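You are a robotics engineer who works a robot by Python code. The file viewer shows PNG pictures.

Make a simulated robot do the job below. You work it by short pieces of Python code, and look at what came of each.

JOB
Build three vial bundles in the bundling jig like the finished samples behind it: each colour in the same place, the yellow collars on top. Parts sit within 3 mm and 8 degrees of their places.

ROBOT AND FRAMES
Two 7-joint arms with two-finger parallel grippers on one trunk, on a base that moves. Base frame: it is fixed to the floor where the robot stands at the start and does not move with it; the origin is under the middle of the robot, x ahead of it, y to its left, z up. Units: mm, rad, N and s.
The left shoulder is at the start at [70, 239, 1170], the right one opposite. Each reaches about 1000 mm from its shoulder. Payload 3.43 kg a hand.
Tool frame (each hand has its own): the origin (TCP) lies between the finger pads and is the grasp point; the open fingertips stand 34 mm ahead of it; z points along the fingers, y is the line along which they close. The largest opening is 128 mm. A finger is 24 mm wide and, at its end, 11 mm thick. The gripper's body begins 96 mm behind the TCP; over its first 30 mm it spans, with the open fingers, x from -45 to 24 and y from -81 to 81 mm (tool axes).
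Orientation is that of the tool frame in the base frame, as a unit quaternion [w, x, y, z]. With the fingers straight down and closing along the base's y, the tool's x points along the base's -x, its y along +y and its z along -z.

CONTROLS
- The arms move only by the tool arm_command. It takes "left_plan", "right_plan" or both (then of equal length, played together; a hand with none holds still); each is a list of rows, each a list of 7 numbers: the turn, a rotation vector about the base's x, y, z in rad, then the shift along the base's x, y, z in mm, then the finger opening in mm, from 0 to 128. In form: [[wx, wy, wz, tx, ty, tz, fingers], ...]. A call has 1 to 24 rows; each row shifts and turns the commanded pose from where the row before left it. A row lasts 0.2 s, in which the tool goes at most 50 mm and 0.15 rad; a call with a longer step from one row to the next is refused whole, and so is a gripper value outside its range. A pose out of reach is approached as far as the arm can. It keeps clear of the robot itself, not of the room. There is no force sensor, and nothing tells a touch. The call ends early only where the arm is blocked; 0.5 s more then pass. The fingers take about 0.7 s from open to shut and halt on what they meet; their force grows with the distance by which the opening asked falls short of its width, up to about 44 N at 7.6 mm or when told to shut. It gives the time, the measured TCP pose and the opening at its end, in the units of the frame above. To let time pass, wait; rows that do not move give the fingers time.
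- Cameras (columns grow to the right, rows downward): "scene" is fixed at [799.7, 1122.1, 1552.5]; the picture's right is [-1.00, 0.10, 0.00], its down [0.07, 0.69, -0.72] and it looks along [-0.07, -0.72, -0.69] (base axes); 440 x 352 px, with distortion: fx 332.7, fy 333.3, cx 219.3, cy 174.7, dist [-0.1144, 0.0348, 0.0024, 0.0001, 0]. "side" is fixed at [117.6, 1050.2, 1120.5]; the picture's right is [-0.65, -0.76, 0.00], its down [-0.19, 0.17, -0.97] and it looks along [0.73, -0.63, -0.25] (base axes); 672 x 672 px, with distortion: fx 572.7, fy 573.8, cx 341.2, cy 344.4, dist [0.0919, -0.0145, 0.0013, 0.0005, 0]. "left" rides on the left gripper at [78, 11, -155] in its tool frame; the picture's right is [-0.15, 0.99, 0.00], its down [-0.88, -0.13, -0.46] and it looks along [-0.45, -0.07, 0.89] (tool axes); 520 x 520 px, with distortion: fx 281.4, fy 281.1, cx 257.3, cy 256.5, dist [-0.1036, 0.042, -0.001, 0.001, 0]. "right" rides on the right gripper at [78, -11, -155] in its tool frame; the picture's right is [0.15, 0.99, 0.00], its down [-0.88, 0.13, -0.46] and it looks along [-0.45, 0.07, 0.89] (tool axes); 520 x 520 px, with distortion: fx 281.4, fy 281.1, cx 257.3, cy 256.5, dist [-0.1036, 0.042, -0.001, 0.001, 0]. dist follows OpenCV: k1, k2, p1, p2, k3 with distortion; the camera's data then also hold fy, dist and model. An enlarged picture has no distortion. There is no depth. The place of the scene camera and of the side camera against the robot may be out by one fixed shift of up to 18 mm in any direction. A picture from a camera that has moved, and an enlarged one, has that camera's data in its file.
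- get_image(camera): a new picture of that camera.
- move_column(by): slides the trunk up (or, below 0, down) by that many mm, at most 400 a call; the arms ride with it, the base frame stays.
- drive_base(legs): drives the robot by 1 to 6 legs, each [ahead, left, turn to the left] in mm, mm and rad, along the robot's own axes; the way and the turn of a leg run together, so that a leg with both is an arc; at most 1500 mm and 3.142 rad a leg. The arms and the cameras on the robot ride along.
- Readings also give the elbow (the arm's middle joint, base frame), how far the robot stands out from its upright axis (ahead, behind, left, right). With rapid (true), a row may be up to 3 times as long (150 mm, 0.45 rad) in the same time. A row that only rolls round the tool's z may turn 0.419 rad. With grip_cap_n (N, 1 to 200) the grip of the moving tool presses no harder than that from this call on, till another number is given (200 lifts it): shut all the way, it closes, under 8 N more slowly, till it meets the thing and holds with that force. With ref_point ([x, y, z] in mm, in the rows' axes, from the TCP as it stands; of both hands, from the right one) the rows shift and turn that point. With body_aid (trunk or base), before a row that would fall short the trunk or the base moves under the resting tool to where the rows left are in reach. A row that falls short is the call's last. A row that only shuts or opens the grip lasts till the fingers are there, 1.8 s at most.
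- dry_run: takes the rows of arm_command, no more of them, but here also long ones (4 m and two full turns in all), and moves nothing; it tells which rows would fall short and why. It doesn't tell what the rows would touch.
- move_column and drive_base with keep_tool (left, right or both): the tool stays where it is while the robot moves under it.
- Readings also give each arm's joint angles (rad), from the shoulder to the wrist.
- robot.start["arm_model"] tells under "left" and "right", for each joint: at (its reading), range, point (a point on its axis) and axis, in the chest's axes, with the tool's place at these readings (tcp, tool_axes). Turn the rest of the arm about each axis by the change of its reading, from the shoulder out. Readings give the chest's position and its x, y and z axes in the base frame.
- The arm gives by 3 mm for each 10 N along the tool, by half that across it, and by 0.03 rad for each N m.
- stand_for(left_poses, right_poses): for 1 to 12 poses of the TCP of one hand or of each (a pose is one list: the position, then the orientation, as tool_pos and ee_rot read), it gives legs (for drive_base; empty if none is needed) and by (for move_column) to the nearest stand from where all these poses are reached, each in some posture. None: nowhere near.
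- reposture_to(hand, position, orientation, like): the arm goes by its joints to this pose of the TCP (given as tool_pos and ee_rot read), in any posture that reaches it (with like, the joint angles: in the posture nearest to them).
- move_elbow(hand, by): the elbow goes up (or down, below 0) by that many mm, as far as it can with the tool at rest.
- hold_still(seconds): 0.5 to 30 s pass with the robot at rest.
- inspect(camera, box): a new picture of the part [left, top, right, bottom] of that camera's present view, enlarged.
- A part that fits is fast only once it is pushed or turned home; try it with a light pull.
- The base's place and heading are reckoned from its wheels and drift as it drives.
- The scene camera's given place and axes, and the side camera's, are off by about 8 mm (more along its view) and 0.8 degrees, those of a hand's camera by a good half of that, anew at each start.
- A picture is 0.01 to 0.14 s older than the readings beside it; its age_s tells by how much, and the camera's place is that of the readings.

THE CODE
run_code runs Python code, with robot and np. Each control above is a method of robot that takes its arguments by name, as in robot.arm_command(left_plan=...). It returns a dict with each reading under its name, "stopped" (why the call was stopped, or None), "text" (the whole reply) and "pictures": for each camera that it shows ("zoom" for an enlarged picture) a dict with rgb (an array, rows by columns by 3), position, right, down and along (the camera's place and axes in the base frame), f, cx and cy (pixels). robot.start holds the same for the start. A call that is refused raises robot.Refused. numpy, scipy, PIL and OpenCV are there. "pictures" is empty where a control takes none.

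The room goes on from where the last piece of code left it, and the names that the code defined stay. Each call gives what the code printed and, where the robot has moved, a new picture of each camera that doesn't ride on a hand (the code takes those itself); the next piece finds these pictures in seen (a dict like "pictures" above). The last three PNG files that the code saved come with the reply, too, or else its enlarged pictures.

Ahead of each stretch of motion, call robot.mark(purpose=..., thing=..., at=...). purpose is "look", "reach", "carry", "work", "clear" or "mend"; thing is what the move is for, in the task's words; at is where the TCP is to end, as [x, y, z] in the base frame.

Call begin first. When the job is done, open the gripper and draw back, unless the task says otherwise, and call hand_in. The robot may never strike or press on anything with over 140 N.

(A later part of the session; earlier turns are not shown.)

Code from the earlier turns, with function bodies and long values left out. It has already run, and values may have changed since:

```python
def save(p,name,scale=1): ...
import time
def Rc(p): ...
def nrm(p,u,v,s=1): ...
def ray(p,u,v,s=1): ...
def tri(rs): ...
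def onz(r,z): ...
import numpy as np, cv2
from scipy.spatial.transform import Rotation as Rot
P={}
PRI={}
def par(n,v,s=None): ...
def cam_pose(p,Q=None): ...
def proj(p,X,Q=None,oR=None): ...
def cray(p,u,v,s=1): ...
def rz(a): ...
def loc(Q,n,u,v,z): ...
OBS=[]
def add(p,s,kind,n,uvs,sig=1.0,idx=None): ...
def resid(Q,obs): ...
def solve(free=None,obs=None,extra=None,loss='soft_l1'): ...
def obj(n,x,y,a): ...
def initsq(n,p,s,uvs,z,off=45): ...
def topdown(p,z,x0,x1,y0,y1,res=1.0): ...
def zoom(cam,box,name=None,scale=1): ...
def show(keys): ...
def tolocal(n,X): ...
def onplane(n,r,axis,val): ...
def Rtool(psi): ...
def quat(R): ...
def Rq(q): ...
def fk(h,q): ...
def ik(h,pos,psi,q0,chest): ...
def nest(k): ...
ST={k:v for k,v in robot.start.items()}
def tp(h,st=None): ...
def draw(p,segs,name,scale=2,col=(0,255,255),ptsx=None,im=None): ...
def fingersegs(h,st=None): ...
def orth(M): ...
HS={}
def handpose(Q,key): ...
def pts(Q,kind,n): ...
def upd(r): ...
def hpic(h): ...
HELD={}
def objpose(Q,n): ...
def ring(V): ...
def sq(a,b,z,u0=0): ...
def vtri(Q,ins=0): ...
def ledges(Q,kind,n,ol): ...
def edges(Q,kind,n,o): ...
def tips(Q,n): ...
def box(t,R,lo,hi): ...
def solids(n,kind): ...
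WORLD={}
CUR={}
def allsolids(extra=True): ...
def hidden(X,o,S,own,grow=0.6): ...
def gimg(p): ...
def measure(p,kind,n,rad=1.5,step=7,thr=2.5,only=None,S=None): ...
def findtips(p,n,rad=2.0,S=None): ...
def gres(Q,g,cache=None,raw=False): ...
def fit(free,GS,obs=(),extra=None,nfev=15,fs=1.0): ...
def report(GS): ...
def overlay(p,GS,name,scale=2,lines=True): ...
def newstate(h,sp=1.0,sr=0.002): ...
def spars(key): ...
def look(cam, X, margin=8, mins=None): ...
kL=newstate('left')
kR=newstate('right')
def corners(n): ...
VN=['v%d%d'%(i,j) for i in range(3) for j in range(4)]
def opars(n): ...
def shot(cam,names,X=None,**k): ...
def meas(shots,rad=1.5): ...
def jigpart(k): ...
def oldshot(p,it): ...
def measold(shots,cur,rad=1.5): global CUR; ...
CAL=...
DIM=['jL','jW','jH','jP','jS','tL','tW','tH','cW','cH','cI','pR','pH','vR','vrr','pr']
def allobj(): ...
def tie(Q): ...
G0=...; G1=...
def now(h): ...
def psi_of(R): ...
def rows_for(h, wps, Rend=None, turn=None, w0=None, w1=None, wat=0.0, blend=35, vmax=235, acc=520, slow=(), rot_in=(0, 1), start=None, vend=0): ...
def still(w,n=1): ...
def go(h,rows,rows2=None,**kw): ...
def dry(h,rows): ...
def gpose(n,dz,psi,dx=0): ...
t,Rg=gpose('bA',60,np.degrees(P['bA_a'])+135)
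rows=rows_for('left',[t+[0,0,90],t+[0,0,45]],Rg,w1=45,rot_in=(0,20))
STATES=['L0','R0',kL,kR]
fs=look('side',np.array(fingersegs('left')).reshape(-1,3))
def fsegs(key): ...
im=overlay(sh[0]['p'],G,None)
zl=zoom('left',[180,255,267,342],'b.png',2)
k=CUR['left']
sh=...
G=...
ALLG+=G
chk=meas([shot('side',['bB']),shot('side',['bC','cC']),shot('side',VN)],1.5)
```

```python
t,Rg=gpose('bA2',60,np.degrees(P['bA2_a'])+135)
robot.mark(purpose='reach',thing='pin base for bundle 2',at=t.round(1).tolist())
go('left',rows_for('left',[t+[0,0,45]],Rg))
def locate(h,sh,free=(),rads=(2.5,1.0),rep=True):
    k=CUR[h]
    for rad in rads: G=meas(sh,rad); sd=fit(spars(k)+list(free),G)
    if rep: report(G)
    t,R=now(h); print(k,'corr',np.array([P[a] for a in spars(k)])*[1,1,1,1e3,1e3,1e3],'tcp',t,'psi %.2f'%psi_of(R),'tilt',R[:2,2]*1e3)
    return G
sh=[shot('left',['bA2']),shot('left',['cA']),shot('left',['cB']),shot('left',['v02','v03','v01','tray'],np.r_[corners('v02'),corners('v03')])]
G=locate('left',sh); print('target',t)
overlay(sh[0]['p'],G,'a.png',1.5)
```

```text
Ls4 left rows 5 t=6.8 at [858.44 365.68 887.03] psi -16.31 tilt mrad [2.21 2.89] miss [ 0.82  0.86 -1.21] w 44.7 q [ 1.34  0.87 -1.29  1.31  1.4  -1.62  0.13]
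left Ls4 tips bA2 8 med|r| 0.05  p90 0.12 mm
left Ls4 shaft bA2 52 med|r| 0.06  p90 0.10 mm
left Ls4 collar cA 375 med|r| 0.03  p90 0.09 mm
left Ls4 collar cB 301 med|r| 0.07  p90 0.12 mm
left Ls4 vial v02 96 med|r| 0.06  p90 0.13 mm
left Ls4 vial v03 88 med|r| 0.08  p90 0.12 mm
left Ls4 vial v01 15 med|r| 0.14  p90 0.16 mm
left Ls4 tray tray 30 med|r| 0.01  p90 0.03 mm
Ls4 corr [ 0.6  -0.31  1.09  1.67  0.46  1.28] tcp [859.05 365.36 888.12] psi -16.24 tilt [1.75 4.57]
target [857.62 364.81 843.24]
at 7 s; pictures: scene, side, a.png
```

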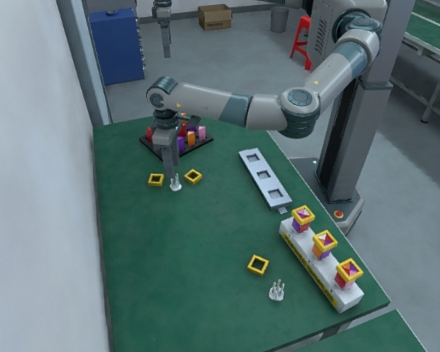

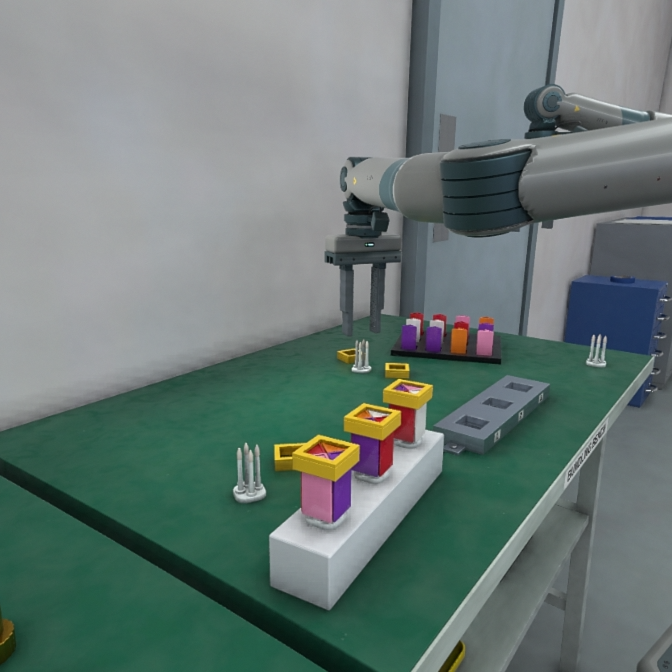

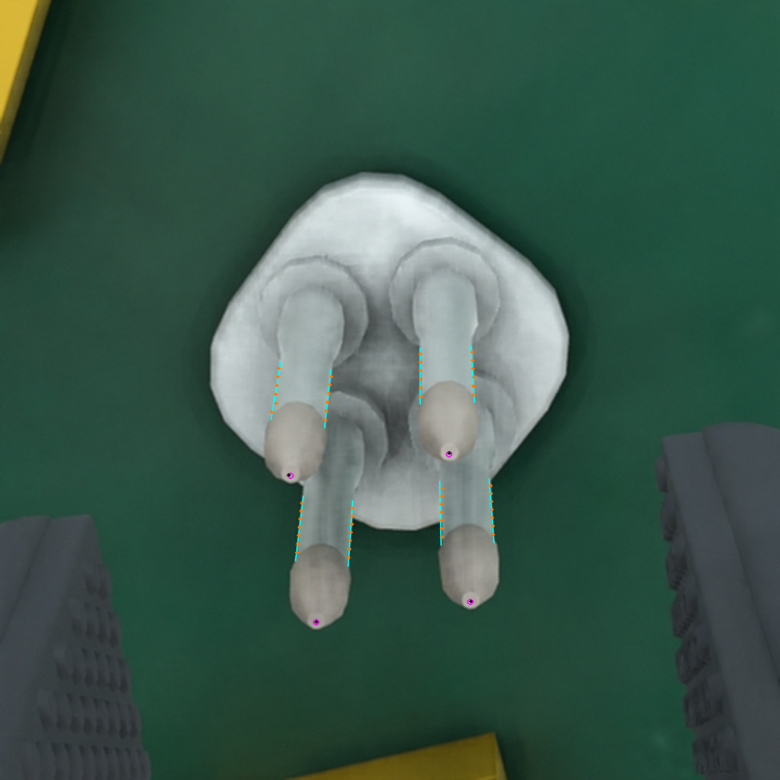

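```python
ALLG+=G; STATES.append(CUR['left'])
go('left',rows_for('left',[t],Rg,w1=32,vmax=90)+still(0),grip_cap_n=15)
sh=[shot('left',['cA']),shot('left',['cB']),shot('left',['v02','v03','v01','tray'],np.r_[corners('v02'),corners('v03')])]
G=locate('left',sh)
def hold(h,old,new):
    # the gripped thing gets a new name and a pose in the hand's frame
    t,R=objpose(P,old); th,Rh=now(h); Rh=Rh@np.diag([-1.,1,-1]); d=Rh.T@(t-th); Rr=Rh.T@R
    a=np.arctan2(Rr[1,0],Rr[0,0]); v=Rot.from_matrix(rz(-a)@Rr).as_rotvec()
    par(new+'_x',d[0],1.5);par(new+'_y',d[1],1.5);par(new+'_z',d[2],1.0);par(new+'_a',a,0.05);par(new+'_p',v[0],0.01);par(new+'_q',v[1],0.01)
    HELD[new]=CUR[h]; WORLD[new]=WORLD.pop(old); INHAND[h]=new; show(hpars(new))
INHAND={}
def hpars(n): return [n+s for s in('_x','_y','_z','_a','_p','_q')]
hold('left','bA2','bA3')
sh2=[shot('left',['bA3']),shot('side',['bA3']),shot('scene',['bA3'])]
G2=meas(sh2,1.5); overlay(sh2[0]['p'],G2,'a.png',1.5); im=overlay(sh2[1]['p'],G2,None,1.5); draw(sh2[1]['p'],fsegs(CUR['left']),'b.png',1.5,im=im); report(G2)
```

```text
Ls5 left rows 5 t=9.4 at [856.69 364.18 843.03] psi -16.25 tilt mrad [-2.92 -2.1 ] miss [-0.93 -0.63 -0.21] w 18.4 q [ 1.27  0.86 -1.29  1.29  1.37 -1.56  0.12]
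left Ls5 collar cA 418 med|r| 0.03  p90 0.07 mm
left Ls5 collar cB 70 med|r| 0.07  p90 0.11 mm
left Ls5 vial v02 101 med|r| 0.07  p90 0.17 mm
left Ls5 vial v03 26 med|r| 0.03  p90 0.06 mm
left Ls5 vial v01 18 med|r| 0.15  p90 0.26 mm
left Ls5 tray tray 31 med|r| 0.02  p90 0.05 mm
Ls5 corr [ 0.08 -0.23  1.31  1.69  0.93  0.01] tcp [856.77 363.95 844.34] psi -16.25 tilt [-3.85 -0.41]
{'bA3_x': 0.79, 'bA3_y': 1.16, 'bA3_z': -61.1, 'bA3_a': -135.06, 'bA3_p': 0.0, 'bA3_q': 0.0}
left Ls5 tips bA3 4 med|r| 0.84  p90 0.98 mm
left Ls5 shaft bA3 52 med|r| 0.89  p90 0.99 mm
side  tips bA3 4 med|r| 0.58  p90 0.89 mm
side  shaft bA3 32 med|r| 0.87  p90 0.99 mm
scene  shaft bA3 4 med|r| 0.46  p90 0.49 mm
at 9 s; pictures: scene, side, a.png, b.png
```

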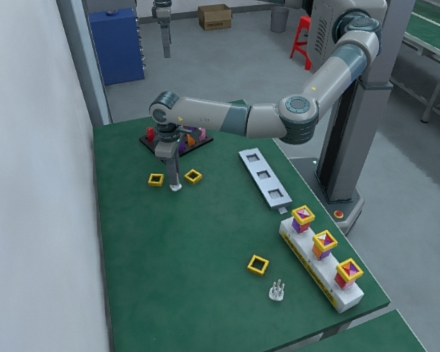

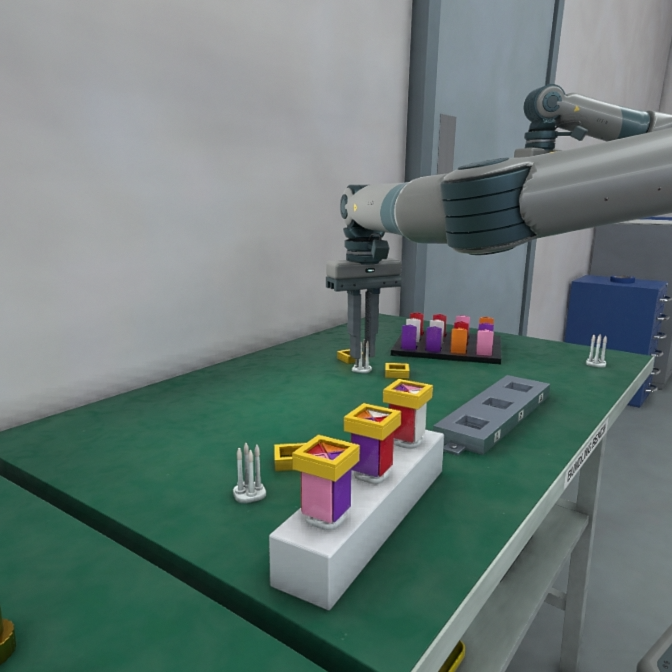

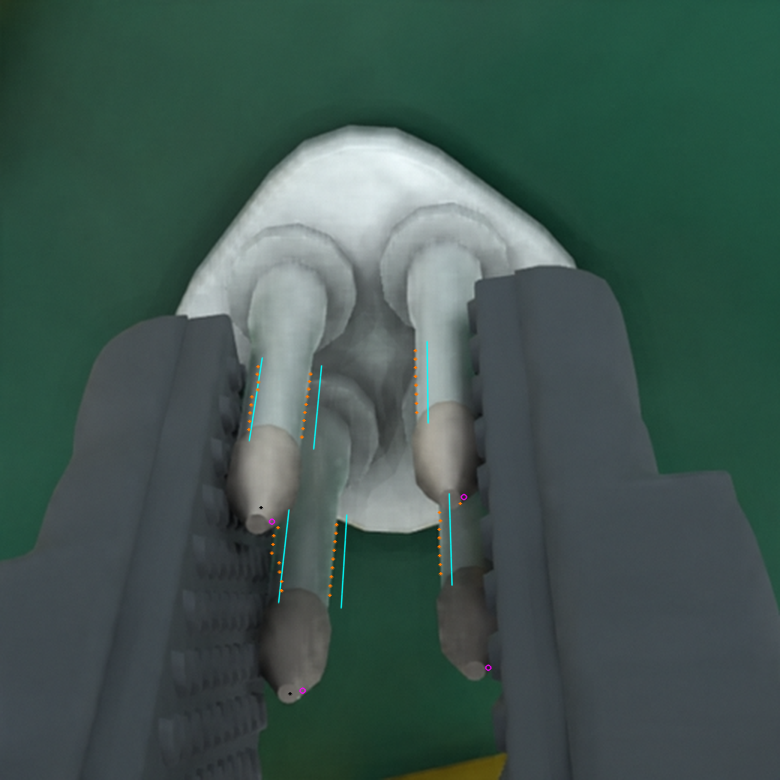

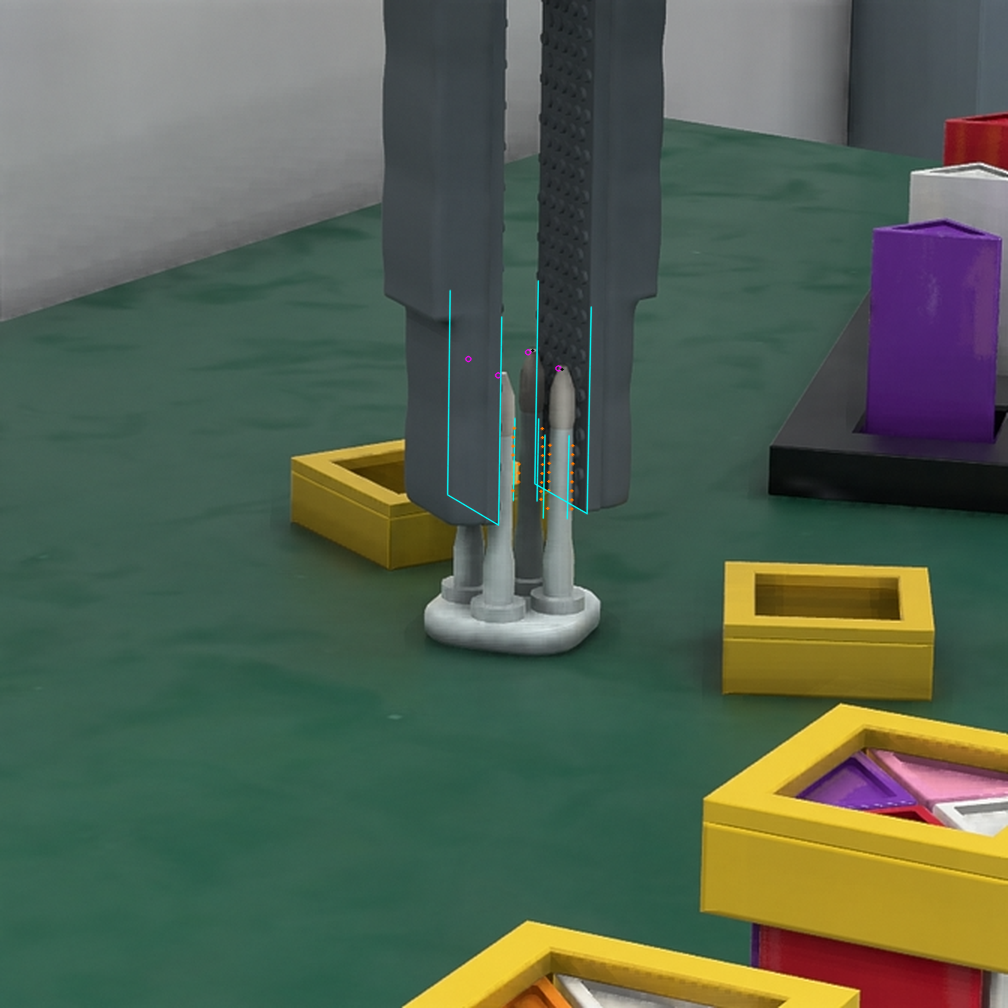

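```python
ALLG+=G; STATES.append(CUR['left'])
par('bA3_y',0,0.3)
for rad in (1.5,0.8): G2=[g for g in meas(sh2,rad) if g['p']['cam']!='scene']; fit(hpars('bA3'),G2)
show(hpars('bA3')); report(G2)
def tcp_for(n,t,R):
    # TCP pose that puts the held thing n at pose (t,R)
    Rr=rz(P[n+'_a'])@Rot.from_rotvec([P[n+'_p'],P[n+'_q'],0]).as_matrix(); Rh=R@Rr.T
    return t-Rh@np.array([P[n+'_x'],P[n+'_y'],P[n+'_z']]),Rh@np.diag([-1.,1,-1])
CMDS={'left':[np.zeros(3),np.eye(3)],'right':[np.zeros(3),np.eye(3)]}; TRACK=[]
def rawpose(key):
    Q=dict(P); Q.update({a:0 for a in spars(key)}); return handpose(Q,key)
for h in CMDS: CMDS[h]=list(rawpose(CUR[h]))
_go=go
def go(h,rows,rows2=None,**kw):
    r=_go(h,rows,rows2,**kw); o='right' if h=='left' else 'left'
    for hh,rr in ((h,rows),(o,rows2)):
        if rr is None: continue
        for x in rr: CMDS[hh][0]=CMDS[hh][0]+np.array(x[3:6]); CMDS[hh][1]=Rot.from_rotvec(x[:3]).as_matrix()@CMDS[hh][1]
        t,R=rawpose(CUR[hh]); e=np.r_[t-CMDS[hh][0],1e3*Rot.from_matrix(R@CMDS[hh][1].T).as_rotvec()]
        TRACK.append((hh,CUR[hh],t,e,np.array(rr[-3:])[:,:6].sum(0))); print('   track err',e)
        if hh in INHAND: HELD[INHAND[hh]]=CUR[hh]
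    return r
tN,RN=tcp_for('bA3',nest(2)+[0,0,P['jF']],rz(P['jig_a']+np.pi/2))
print(tN,psi_of(RN))
p0=now('left')[0]
robot.mark(purpose='carry',thing='pin base for bundle 2',at=tN.round(1).tolist())
go('left',rows_for('left',[p0+[0,0,60],tN+[0,0,62],tN+[0,0,22]],RN,rot_in=(20,25),blend=[35,30]))
sh=[shot('left',['jig'],jigpart(k)) for k in (1,2,3)]
G=locate('left',sh)
sh2=[shot('left',['bA3']),shot('side',['bA3']),shot('scene',['bA3'])]
G2=meas(sh2,1.0); report(G2)
im=overlay(sh[1]['p'],G,'a.png',1.5); im=overlay(sh2[1]['p'],G2,None,1.5); draw(sh2[1]['p'],fsegs(CUR['left']),'b.png',1.5,im=im)
print('base in jig frame',tolocal('jig',objpose(P,'bA3')[0]))
```

```text
{'bA3_x': 0.46, 'bA3_y': 0.21, 'bA3_z': -60.75, 'bA3_a': -135.06, 'bA3_p': 0.01, 'bA3_q': 0.0}
left Ls5 tips bA3 4 med|r| 0.25  p90 0.67 mm
left Ls5 shaft bA3 34 med|r| 0.04  p90 0.09 mm
side  tips bA3 4 med|r| 0.13  p90 0.37 mm
side  shaft bA3 25 med|r| 0.06  p90 0.30 mm
[569.93 356.9  851.49] -32.016045357933905
Ls6 left rows 10 t=11.9 at [569.93 358.27 872.61] psi -32.16 tilt mrad [0.5  1.69] miss [ 0.    1.37 -0.88] w 18.5 q [ 1.16  1.45 -1.31  2.29  1.42 -1.48  0.28]
   track err [ 0.08  1.14  0.43 -0.88 -4.83 -2.47]
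left Ls6 jig jig 88 med|r| 0.06  p90 0.16 mm
left Ls6 pock jig 109 med|r| 0.04  p90 0.06 mm
left Ls6 jig jig 43 med|r| 0.05  p90 0.07 mm
left Ls6 pock jig 82 med|r| 0.04  p90 0.11 mm
left Ls6 jig jig 48 med|r| 0.03  p90 0.08 mm
left Ls6 pock jig 31 med|r| 0.04  p90 0.06 mm
Ls6 corr [ 0.04  0.43  1.64  0.18 -0.03 -1.17] tcp [569.96 358.69 874.25] psi -32.22 tilt [0.53 1.87]
left Ls6 tips bA3 4 med|r| 0.77  p90 1.28 mm
left Ls6 shaft bA3 34 med|r| 0.08  p90 0.29 mm
side  tips bA3 4 med|r| 0.27  p90 0.42 mm
side  shaft bA3 30 med|r| 0.10  p90 0.22 mm
scene  shaft bA3 3 med|r| 0.14  p90 0.19 mm
base in jig frame [ 1.52 -0.71 30.26]
at 12 s; pictures: scene, side, a.png, b.png
```

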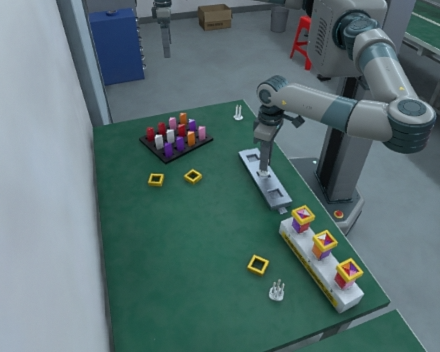

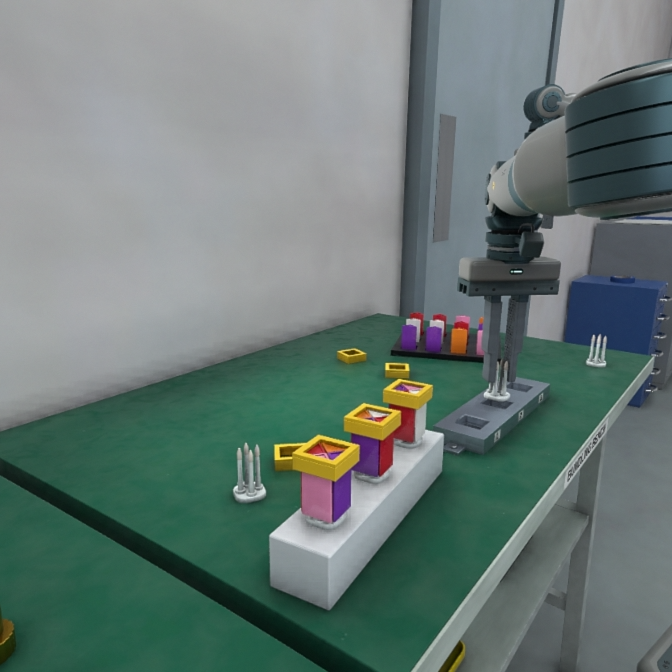

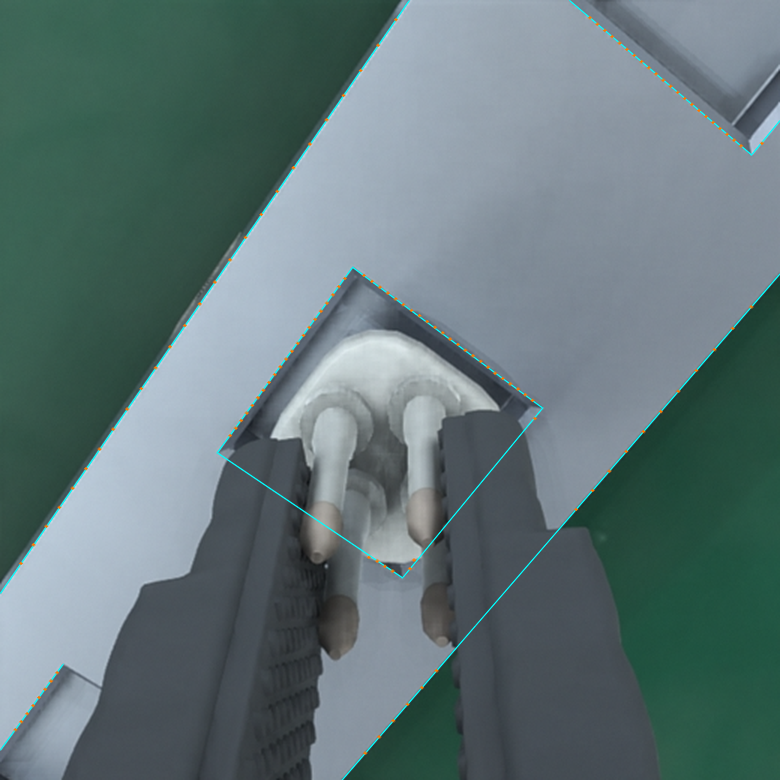

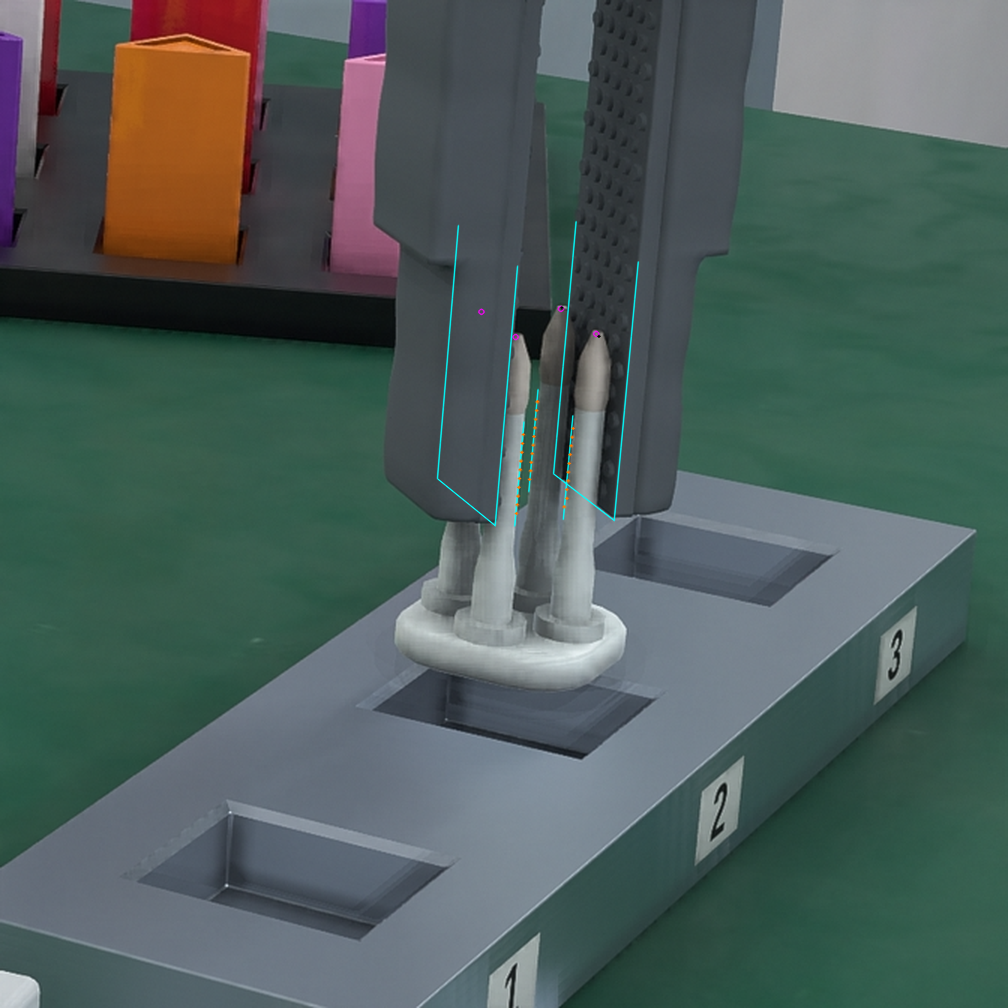

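```python
_gres=gres
def gres(Q,g,cache=None,raw=False):
    if 'hs' in g:
        keep=HELD[g['n']]; HELD[g['n']]=g['hs']
        try: return _gres(Q,g,cache,raw)
        finally: HELD[g['n']]=keep
    return _gres(Q,g,cache,raw)
_meas=meas
def meas(shots,rad=1.5):
    G=_meas(shots,rad)
    for g in G:
        if g['n'] in HELD: g['hs']=HELD[g['n']]
    return G
ALLG=[g for g in ALLG if not (g['n']=='bA' and g['p'].get('pose')=='Ls3')]
ALLG+=G; STATES.append(CUR['left'])
def refit(extra_free=()):
    names=sorted({g['n'] for g in ALLG}|{o[2] for o in OBS if o[1]!='fing'})
    fr=CAL+DIM+[n+s for n in names for s in('_x','_y','_z','_a','_p','_q') if n+s in P]+sum([spars(k) for k in STATES],[])+list(extra_free)
    t0=time.time(); sd=fit(fr,ALLG,OBS,tie,nfev=5); print('refit %.0fs'%(time.time()-t0),len(ALLG),len(fr))
    for k in STATES[-14:]: print('  ',k,np.array([P[a] for a in spars(k)])*[1,1,1,1e3,1e3,1e3])
    return sd
for k in STATES:
    for a in spars(k): PRI[a]=(0,0.5 if '_t' in a else 0.001)
sd=refit(); show(CAL+DIM+opars('jig'))
print(tolocal('tray',objpose(P,'v23')[0])-tolocal('tray',objpose(P,'v00')[0]))
G2=meas(sh2,1.0); fit(hpars('bA3'),[g for g in G2 if g['p']['cam']!='scene']); show(hpars('bA3'))
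print('base in jig frame',tolocal('jig',objpose(P,'bA3')[0]))
```

```text
refit 4s 128 197
   L0 [-0.33  0.   -0.48 -0.69  0.27 -0.52]
   R0 [ 0.31 -0.01 -0.33 -0.49 -0.46 -0.19]
   Ls1 [ 0.19 -0.01 -0.2  -0.02 -0.9   0.86]
   Rs2 [-0.32 -0.05  0.16  0.48  0.5   0.23]
   Ls3 [ 0.    0.16 -0.28  0.85  0.41  0.69]
   Ls4 [ 0.53 -0.16  0.12  0.15  0.03  0.88]
   Ls5 [ 0.   -0.17  0.25  0.23  0.47 -0.45]
   Ls6 [-0.36  0.2   0.78 -0.34 -0.02 -1.15]
{'scene_r0': 0.22, 'scene_r1': 0.09, 'scene_r2': 0.14, 'scene_t0': 10.56, 'scene_t1': 5.88, 'scene_t2': -3.78, 'side_r0': -0.84, 'side_r1': 0.43, 'side_r2': -0.39, 'side_t0': -6.62, 'side_t1': 6.82, 'side_t2': -7.01, 'left_r0': 0.38, 'left_r1': 0.41, 'left_r2': -0.32, 'left_t0': 1.84, 'left_t1': 2.2, 'left_t2': -2.91, 'right_r0': 0.09, 'right_r1': 0.06, 'right_r2': -0.27, 'right_t0': -0.8, 'right_t1': -1.03, 'right_t2': 7.61, 'scene_f': 0.0005, 'side_f': -0.0018, 'left_f': 0.0014, 'right_f': 0.0032, 'left_T0': -0.32, 'left_T1': -1.32, 'left_T2': -1.39, 'left_W0': 0.0, 'left_W1': 0.0, 'left_W2': -0.0, 'right_T0': 1.39, 'right_T1': -0.71, 'right_T2': -0.41, 'right_W0': -0.0, 'right_W1': 0.0, 'right_W2': 0.0, 'fo': 1.06, 'fw': 23.8, 'zt': 782.59, 'e0_x': -0.62, 'e0_y': -0.39, 'e0_a': 0.03, 'jL': 268.71, 'jW': 71.41, 'jH': 21.56, 'jP': 89.77, 'jS': 39.04, 'tL': 214.86, 'tW': 183.15, 'tH': 11.2, 'cW': 41.96, 'cH': 14.45, 'cI': 29.49, 'pR': 9.77, 'pH': 57.28, 'vR': 6.77, 'vrr': 1.09, 'pr': 2.47, 'jig_x': 569.6, 'jig_y': 356.87, 'jig_a': 102.97}
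[ 149.46 -119.86   -0.06]
{'bA3_x': 0.46, 'bA3_y': 0.22, 'bA3_z': -60.91, 'bA3_a': -134.88, 'bA3_p': 0.01, 'bA3_q': 0.01}
base in jig frame [ 1.49 -0.76 30.2 ]
at 12 s; pictures: none, as the robot has not moved
```

```python
tN,RN=tcp_for('bA3',nest(2)+[0,0,P['jF']],rz(P['jig_a']+np.pi/2))
RN=Rtool(psi_of(RN)); p0=now('left')[0]
go('left',rows_for('left',[[tN[0],tN[1],p0[2]-7],tN],RN,vmax=45,blend=5,rot_in=(0,12))+still(0))
sh=[shot('left',['jig'],jigpart(k)) for k in (1,2,3)]
G=locate('left',sh,rep=False); ALLG+=G; STATES.append(CUR['left'])
print('base in jig frame',tolocal('jig',objpose(P,'bA3')[0]))
sh2=[shot('left',['bA3']),shot('side',['bA3'])]
G2=meas(sh2,1.0); report(G2); overlay(sh2[1]['p'],G2,'a.png',1.5)
```

```text
Ls7 left rows 4 t=12.8 at [569.49 355.65 851.03] psi -32.20 tilt mrad [-2.7   0.06] miss [-0.39 -0.62  0.02] w 18.5 q [ 1.11  1.43 -1.34  2.27  1.38 -1.45  0.28]
   track err [-0.78  0.71  1.55 -1.17 -2.14 -4.08]
Ls7 corr [ 1.56  0.31  0.02  0.51 -0.09  0.71] tcp [571.05 355.96 851.05] psi -32.16 tilt [-2.61  0.57]
base in jig frame [-1.31 -1.54  7.54]
left Ls7 tips bA3 6 med|r| 0.32  p90 1.36 mm
left Ls7 shaft bA3 34 med|r| 0.06  p90 0.13 mm
side  tips bA3 4 med|r| 0.27  p90 0.52 mm
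side  shaft bA3 30 med|r| 0.12  p90 0.27 mm
at 13 s; pictures: scene, side, a.png
```

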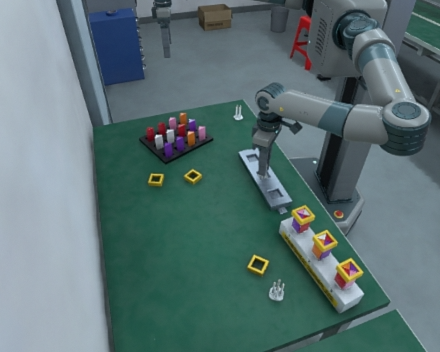

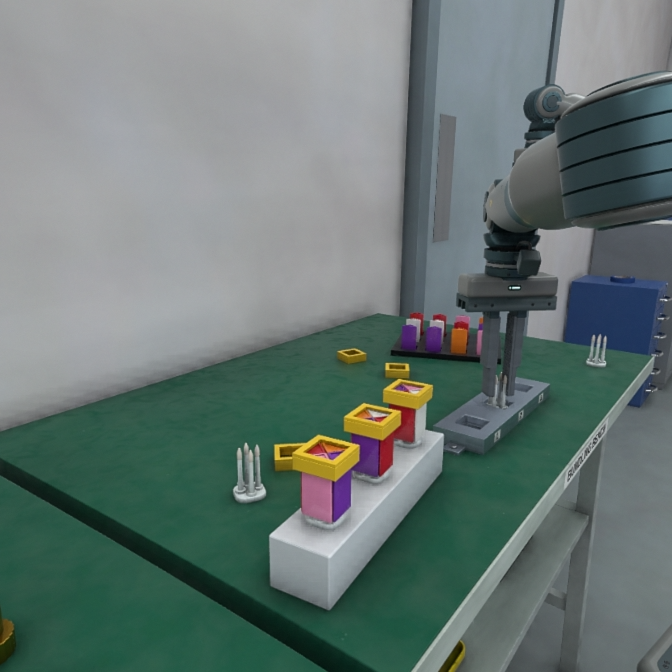

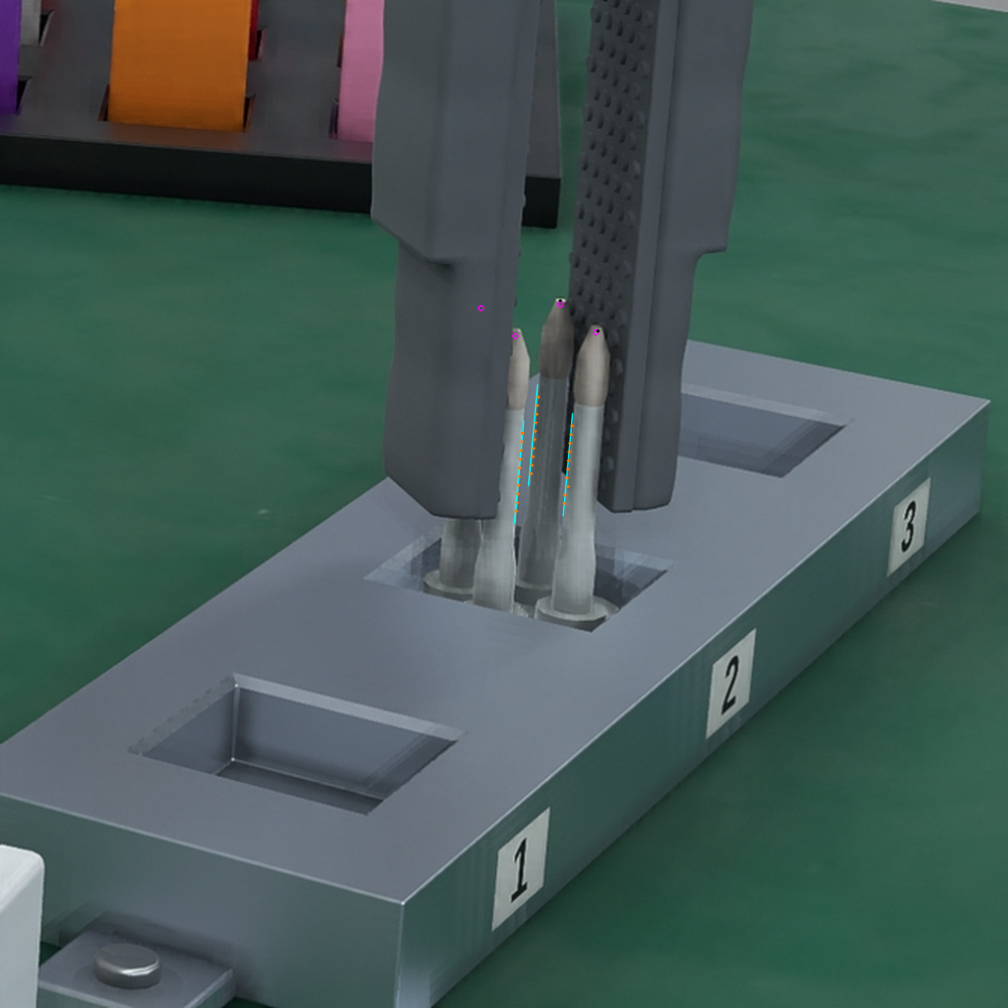

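```python
for rad in (1.2,0.8): G2=meas(sh2,rad); fit(hpars('bA3'),G2)
show(hpars('bA3')); e=nest(2)-objpose(P,'bA3')[0]; print(e)
go('left',[[0,0,0,float(e[0]),float(e[1]),0.3,0]]+still(0))
sh=[shot('left',['jig'],jigpart(k)) for k in (1,2,3)]
G=locate('left',sh,rep=False); ALLG+=G; STATES.append(CUR['left'])
print('base in jig frame',tolocal('jig',objpose(P,'bA3')[0]))
sh2=[shot('left',['bA3']),shot('side',['bA3'])]
G2=meas(sh2,1.0); report(G2); overlay(sh2[0]['p'],G2,'a.png',1.5)
```

```text
{'bA3_x': 0.18, 'bA3_y': 0.14, 'bA3_z': -60.63, 'bA3_a': -135.1, 'bA3_p': 0.01, 'bA3_q': 0.01}
[-1.52  0.85 -7.83]
Ls8 left rows 2 t=13.3 at [569.64 355.63 851.01] psi -32.17 tilt mrad [-3.86 -0.89] miss [ 0.1  -1.17 -0.34] w 18.2 q [ 1.11  1.43 -1.34  2.27  1.38 -1.45  0.28]
   track err [ 0.89 -0.15  1.23 -2.12 -0.98 -3.56]
Ls8 corr [ 1.45  0.39  0.04 -0.1  -0.36  0.72] tcp [571.09 356.02 851.05] psi -32.13 tilt [-3.49 -0.99]
base in jig frame [-1.19 -1.27  7.83]
left Ls8 tips bA3 6 med|r| 0.32  p90 1.35 mm
left Ls8 shaft bA3 34 med|r| 0.07  p90 0.17 mm
side  tips bA3 4 med|r| 0.11  p90 0.33 mm
side  shaft bA3 30 med|r| 0.09  p90 0.17 mm
at 13 s; pictures: scene, side, a.png
```

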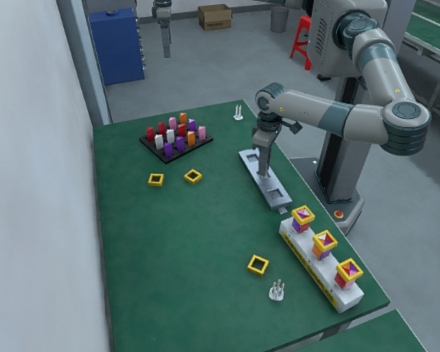

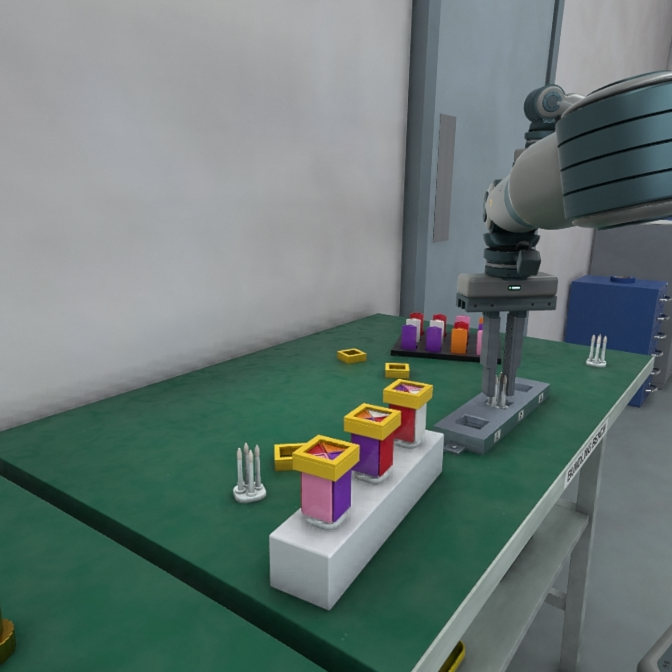

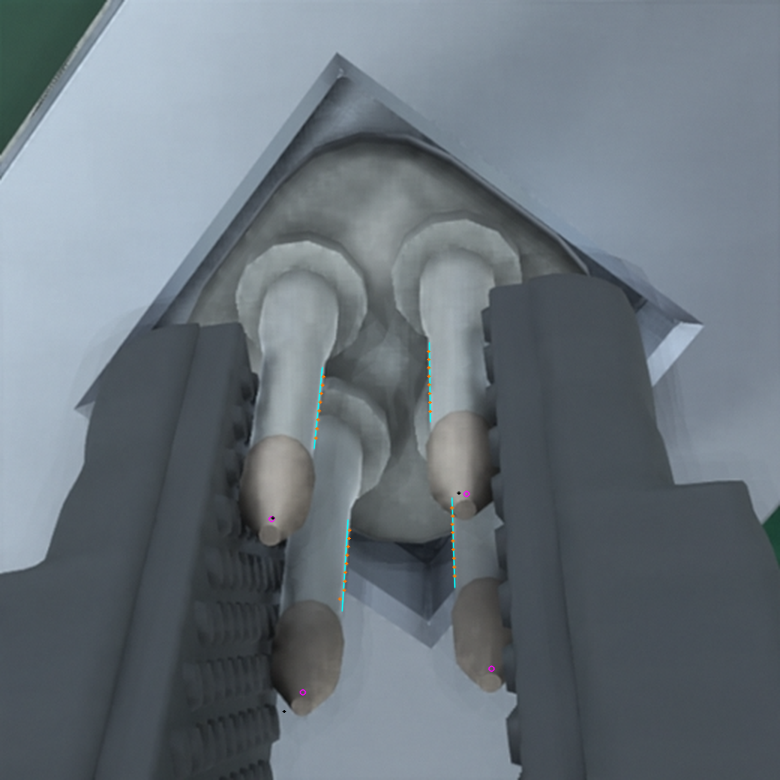

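```python
def mantips(p,n,uvs,s):
    uv=(np.array(uvs,float)+.5)/s-.5; pr=proj(p,tips(P,n)); I=np.array([np.argmin(np.linalg.norm(pr-u,axis=1)) for u in uv]); o,Rm=cam_pose(p)
    g=dict(p=p,kind='tips',n=n,I=I,uv=uv,sig=np.full(len(I),0.8),mmpx=((tips(P,n).mean(0)-o)@Rm[:,2])/p['f'])
    if n in HELD: g['hs']=HELD[n]
    return g
G2=[g for g in G2 if not(g['kind']=='tips' and g['p']['cam']=='left')]+[mantips(sh2[0]['p'],'bA3',[(269,535),(464,509),(490,683),(302,707)],1.5)]
for a in ('bA3_p','bA3_q'): PRI[a]=(0,0.03)
fit(hpars('bA3'),G2,fs=5); show(hpars('bA3')); print(P['bA3_p'],P['bA3_q']); report(G2)
t,R=objpose(P,'bA3'); print('base in jig frame',tolocal('jig',t),tolocal('jig',tips(P,'bA3').mean(0)))
report(G)
im=overlay(sh2[1]['p'],G2,None,2); draw(sh2[1]['p'],fsegs(CUR['left']),'b.png',2,im=im)
im=overlay(sh[1]['p'],G,None,2); draw(sh[1]['p'],fsegs(CUR['left']),'a.png',2,im=im)
```

```text
{'bA3_x': -0.51, 'bA3_y': 0.35, 'bA3_z': -60.39, 'bA3_a': -134.98, 'bA3_p': -0.01, 'bA3_q': -0.01}
-0.013962335001244323 -0.00741420281975704
left Ls8 shaft bA3 34 med|r| 0.06  p90 0.15 mm
side  tips bA3 4 med|r| 0.08  p90 0.55 mm
side  shaft bA3 30 med|r| 0.14  p90 0.28 mm
left Ls8 tips bA3 8 med|r| 0.05  p90 0.12 mm
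base in jig frame [-0.56 -0.94  8.07] [-1.35 -1.57 65.34]
left Ls8 jig jig 88 med|r| 0.06  p90 0.14 mm
left Ls8 pock jig 105 med|r| 0.05  p90 0.07 mm
left Ls8 jig jig 39 med|r| 0.05  p90 0.07 mm
left Ls8 pock jig 66 med|r| 0.03  p90 0.08 mm
left Ls8 jig jig 42 med|r| 0.02  p90 0.05 mm
left Ls8 pock jig 31 med|r| 0.04  p90 0.04 mm
at 13 s; pictures: b.png, a.png
```

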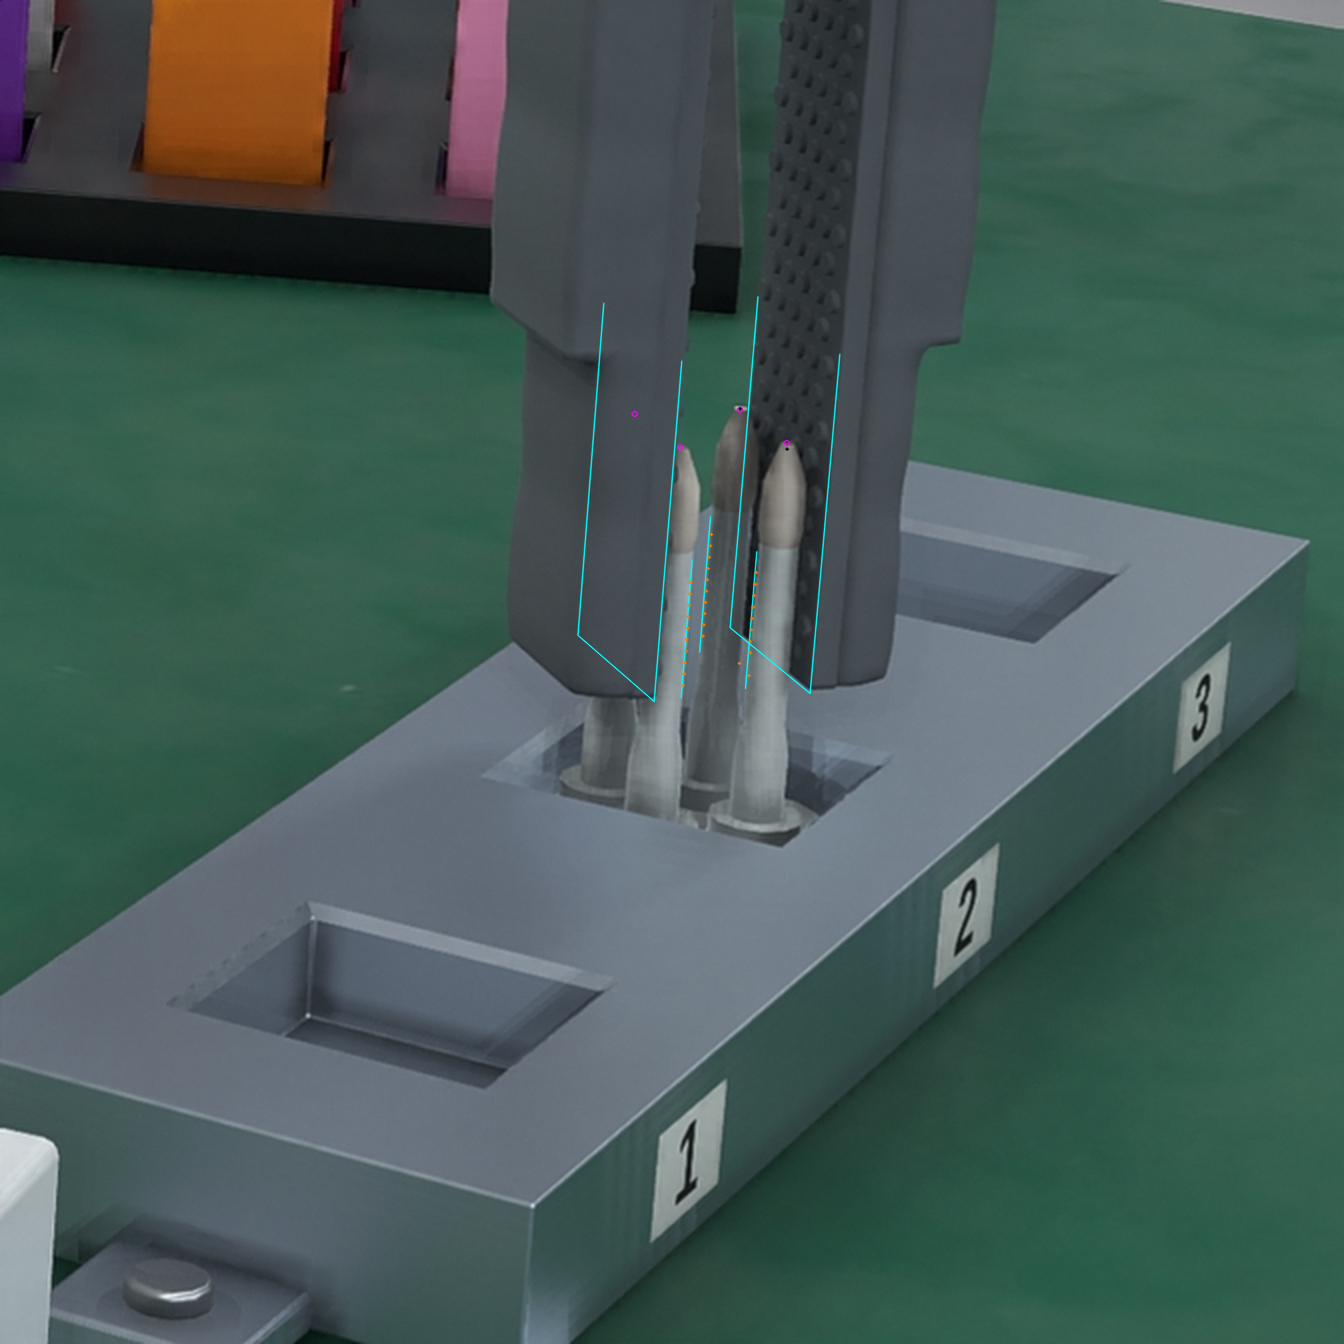

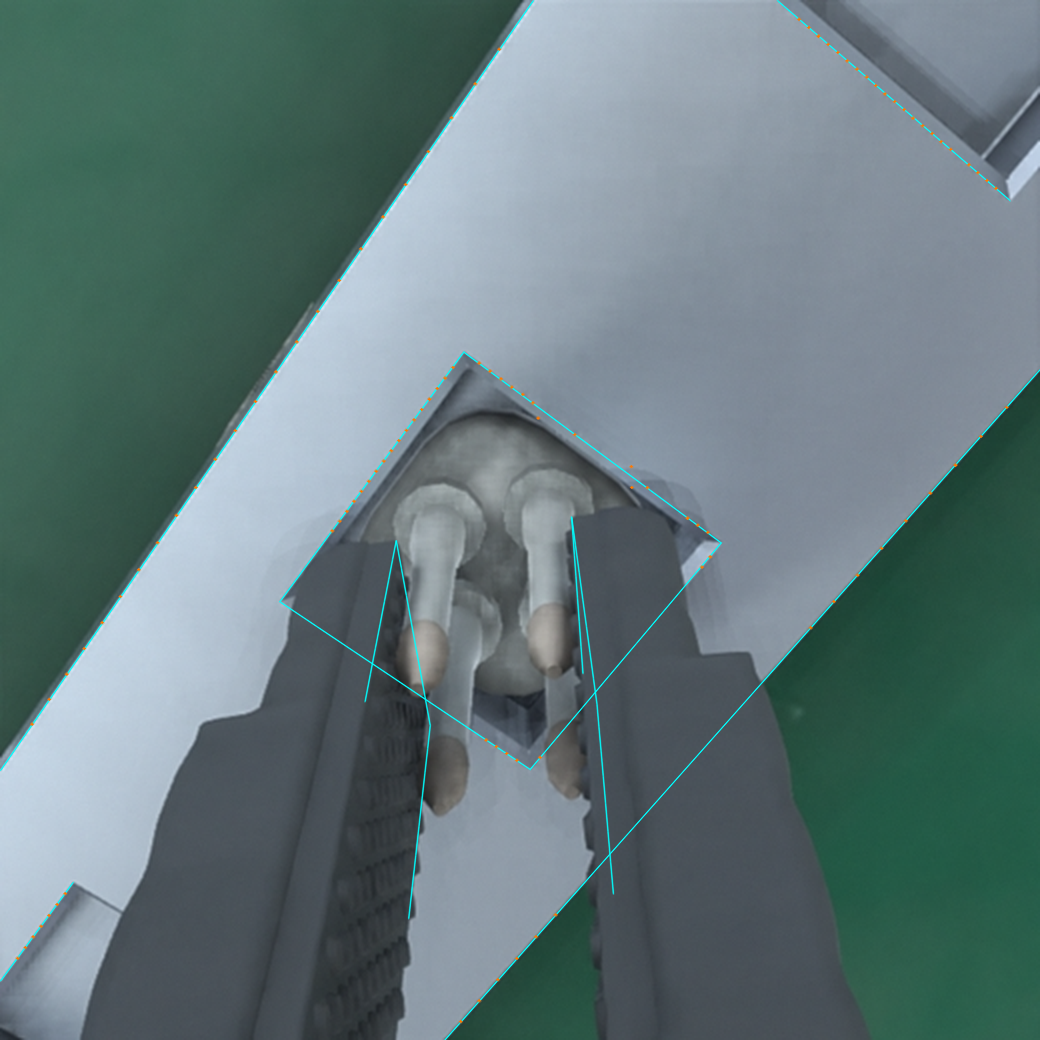

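```python
def release(h,new,z=None,flat=True):
    old=INHAND.pop(h); t,R=objpose(P,old); WORLD[new]=WORLD.pop(old)
    obj(new,t[0],t[1],np.degrees(np.arctan2(R[1,0],R[0,0]))); par(new+'_z',t[2]-P['zt'] if z is None else z,2)
release('left','n2')
t,Rg=gpose('bC',60,np.degrees(P['bC_a'])+135-360); p0=now('left')[0]
robot.mark(purpose='clear',thing='pin base for bundle 2',at=(p0+[0,0,50]).round(1).tolist())
go('left',still(36))
robot.mark(purpose='reach',thing='pin base for bundle 1',at=t.round(1).tolist())
rows=rows_for('left',[p0+[0,0,70],[660,560,935],t+[0,0,90],t+[0,0,45]],Rg,w1=42,wat=60,rot_in=(45,25),blend=[28,80,35])
go('left',rows)
sh=[shot('left',['bC']),shot('left',['cC']),shot('left',['s3']),shot('left',['s2'])]
G=locate('left',sh)
overlay(sh[0]['p'],G,'a.png',1.5); save(HS[CUR['left']]['pic'],'b.png',1.5)
sh2=[shot('side',['n2']),shot('scene',['n2'])]
for rad in (2,1): G2=meas(sh2,rad); fit(opars('n2')+['n2_z'],G2)
report(G2); print(tolocal('jig',objpose(P,'n2')[0]),np.degrees(P['n2_a']-P['jig_a']))
```

```text
Ls9 left rows 1 t=13.9 at [569.77 356.02 849.79] psi -32.12 tilt mrad [-4.53 -1.29] miss [-1.31 -0.   -1.26] w 36.5 q [ 1.11  1.43 -1.34  2.27  1.38 -1.44  0.28]
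   track err [ 1.03  0.24  0.01 -2.51 -0.31 -2.74]
Ls10 left rows 14 t=17.2 at [611.49 760.39 886.55] psi -62.72 tilt mrad [ 1.62 -6.91] miss [-1.93 -0.33 -1.04] w 42.5 q [ 1.12  1.44 -1.15  0.99  1.55 -1.51 -1.55]
   track err [-0.9  -0.1  -1.03 -9.22 -0.61 -0.67]
left Ls10 tips bC 8 med|r| 0.11  p90 0.16 mm
left Ls10 shaft bC 52 med|r| 0.05  p90 0.15 mm
left Ls10 collar cC 298 med|r| 0.07  p90 0.15 mm
left Ls10 collar s3 161 med|r| 0.41  p90 0.54 mm
left Ls10 collar s2 379 med|r| 0.10  p90 0.35 mm
Ls10 corr [ 1.25 -1.2   0.74 -1.93  1.18  0.32] tcp [612.74 759.19 887.3 ] psi -62.70 tilt [ 0.45 -8.85]
side  tips n2 8 med|r| 0.06  p90 0.15 mm
side  shaft n2 80 med|r| 0.04  p90 0.80 mm
scene  tips n2 8 med|r| 0.24  p90 0.32 mm
scene  shaft n2 24 med|r| 0.14  p90 0.45 mm
[-1.36 -1.29  7.88] -270.0006167510398
at 17 s; pictures: scene, side, a.png, b.png
```

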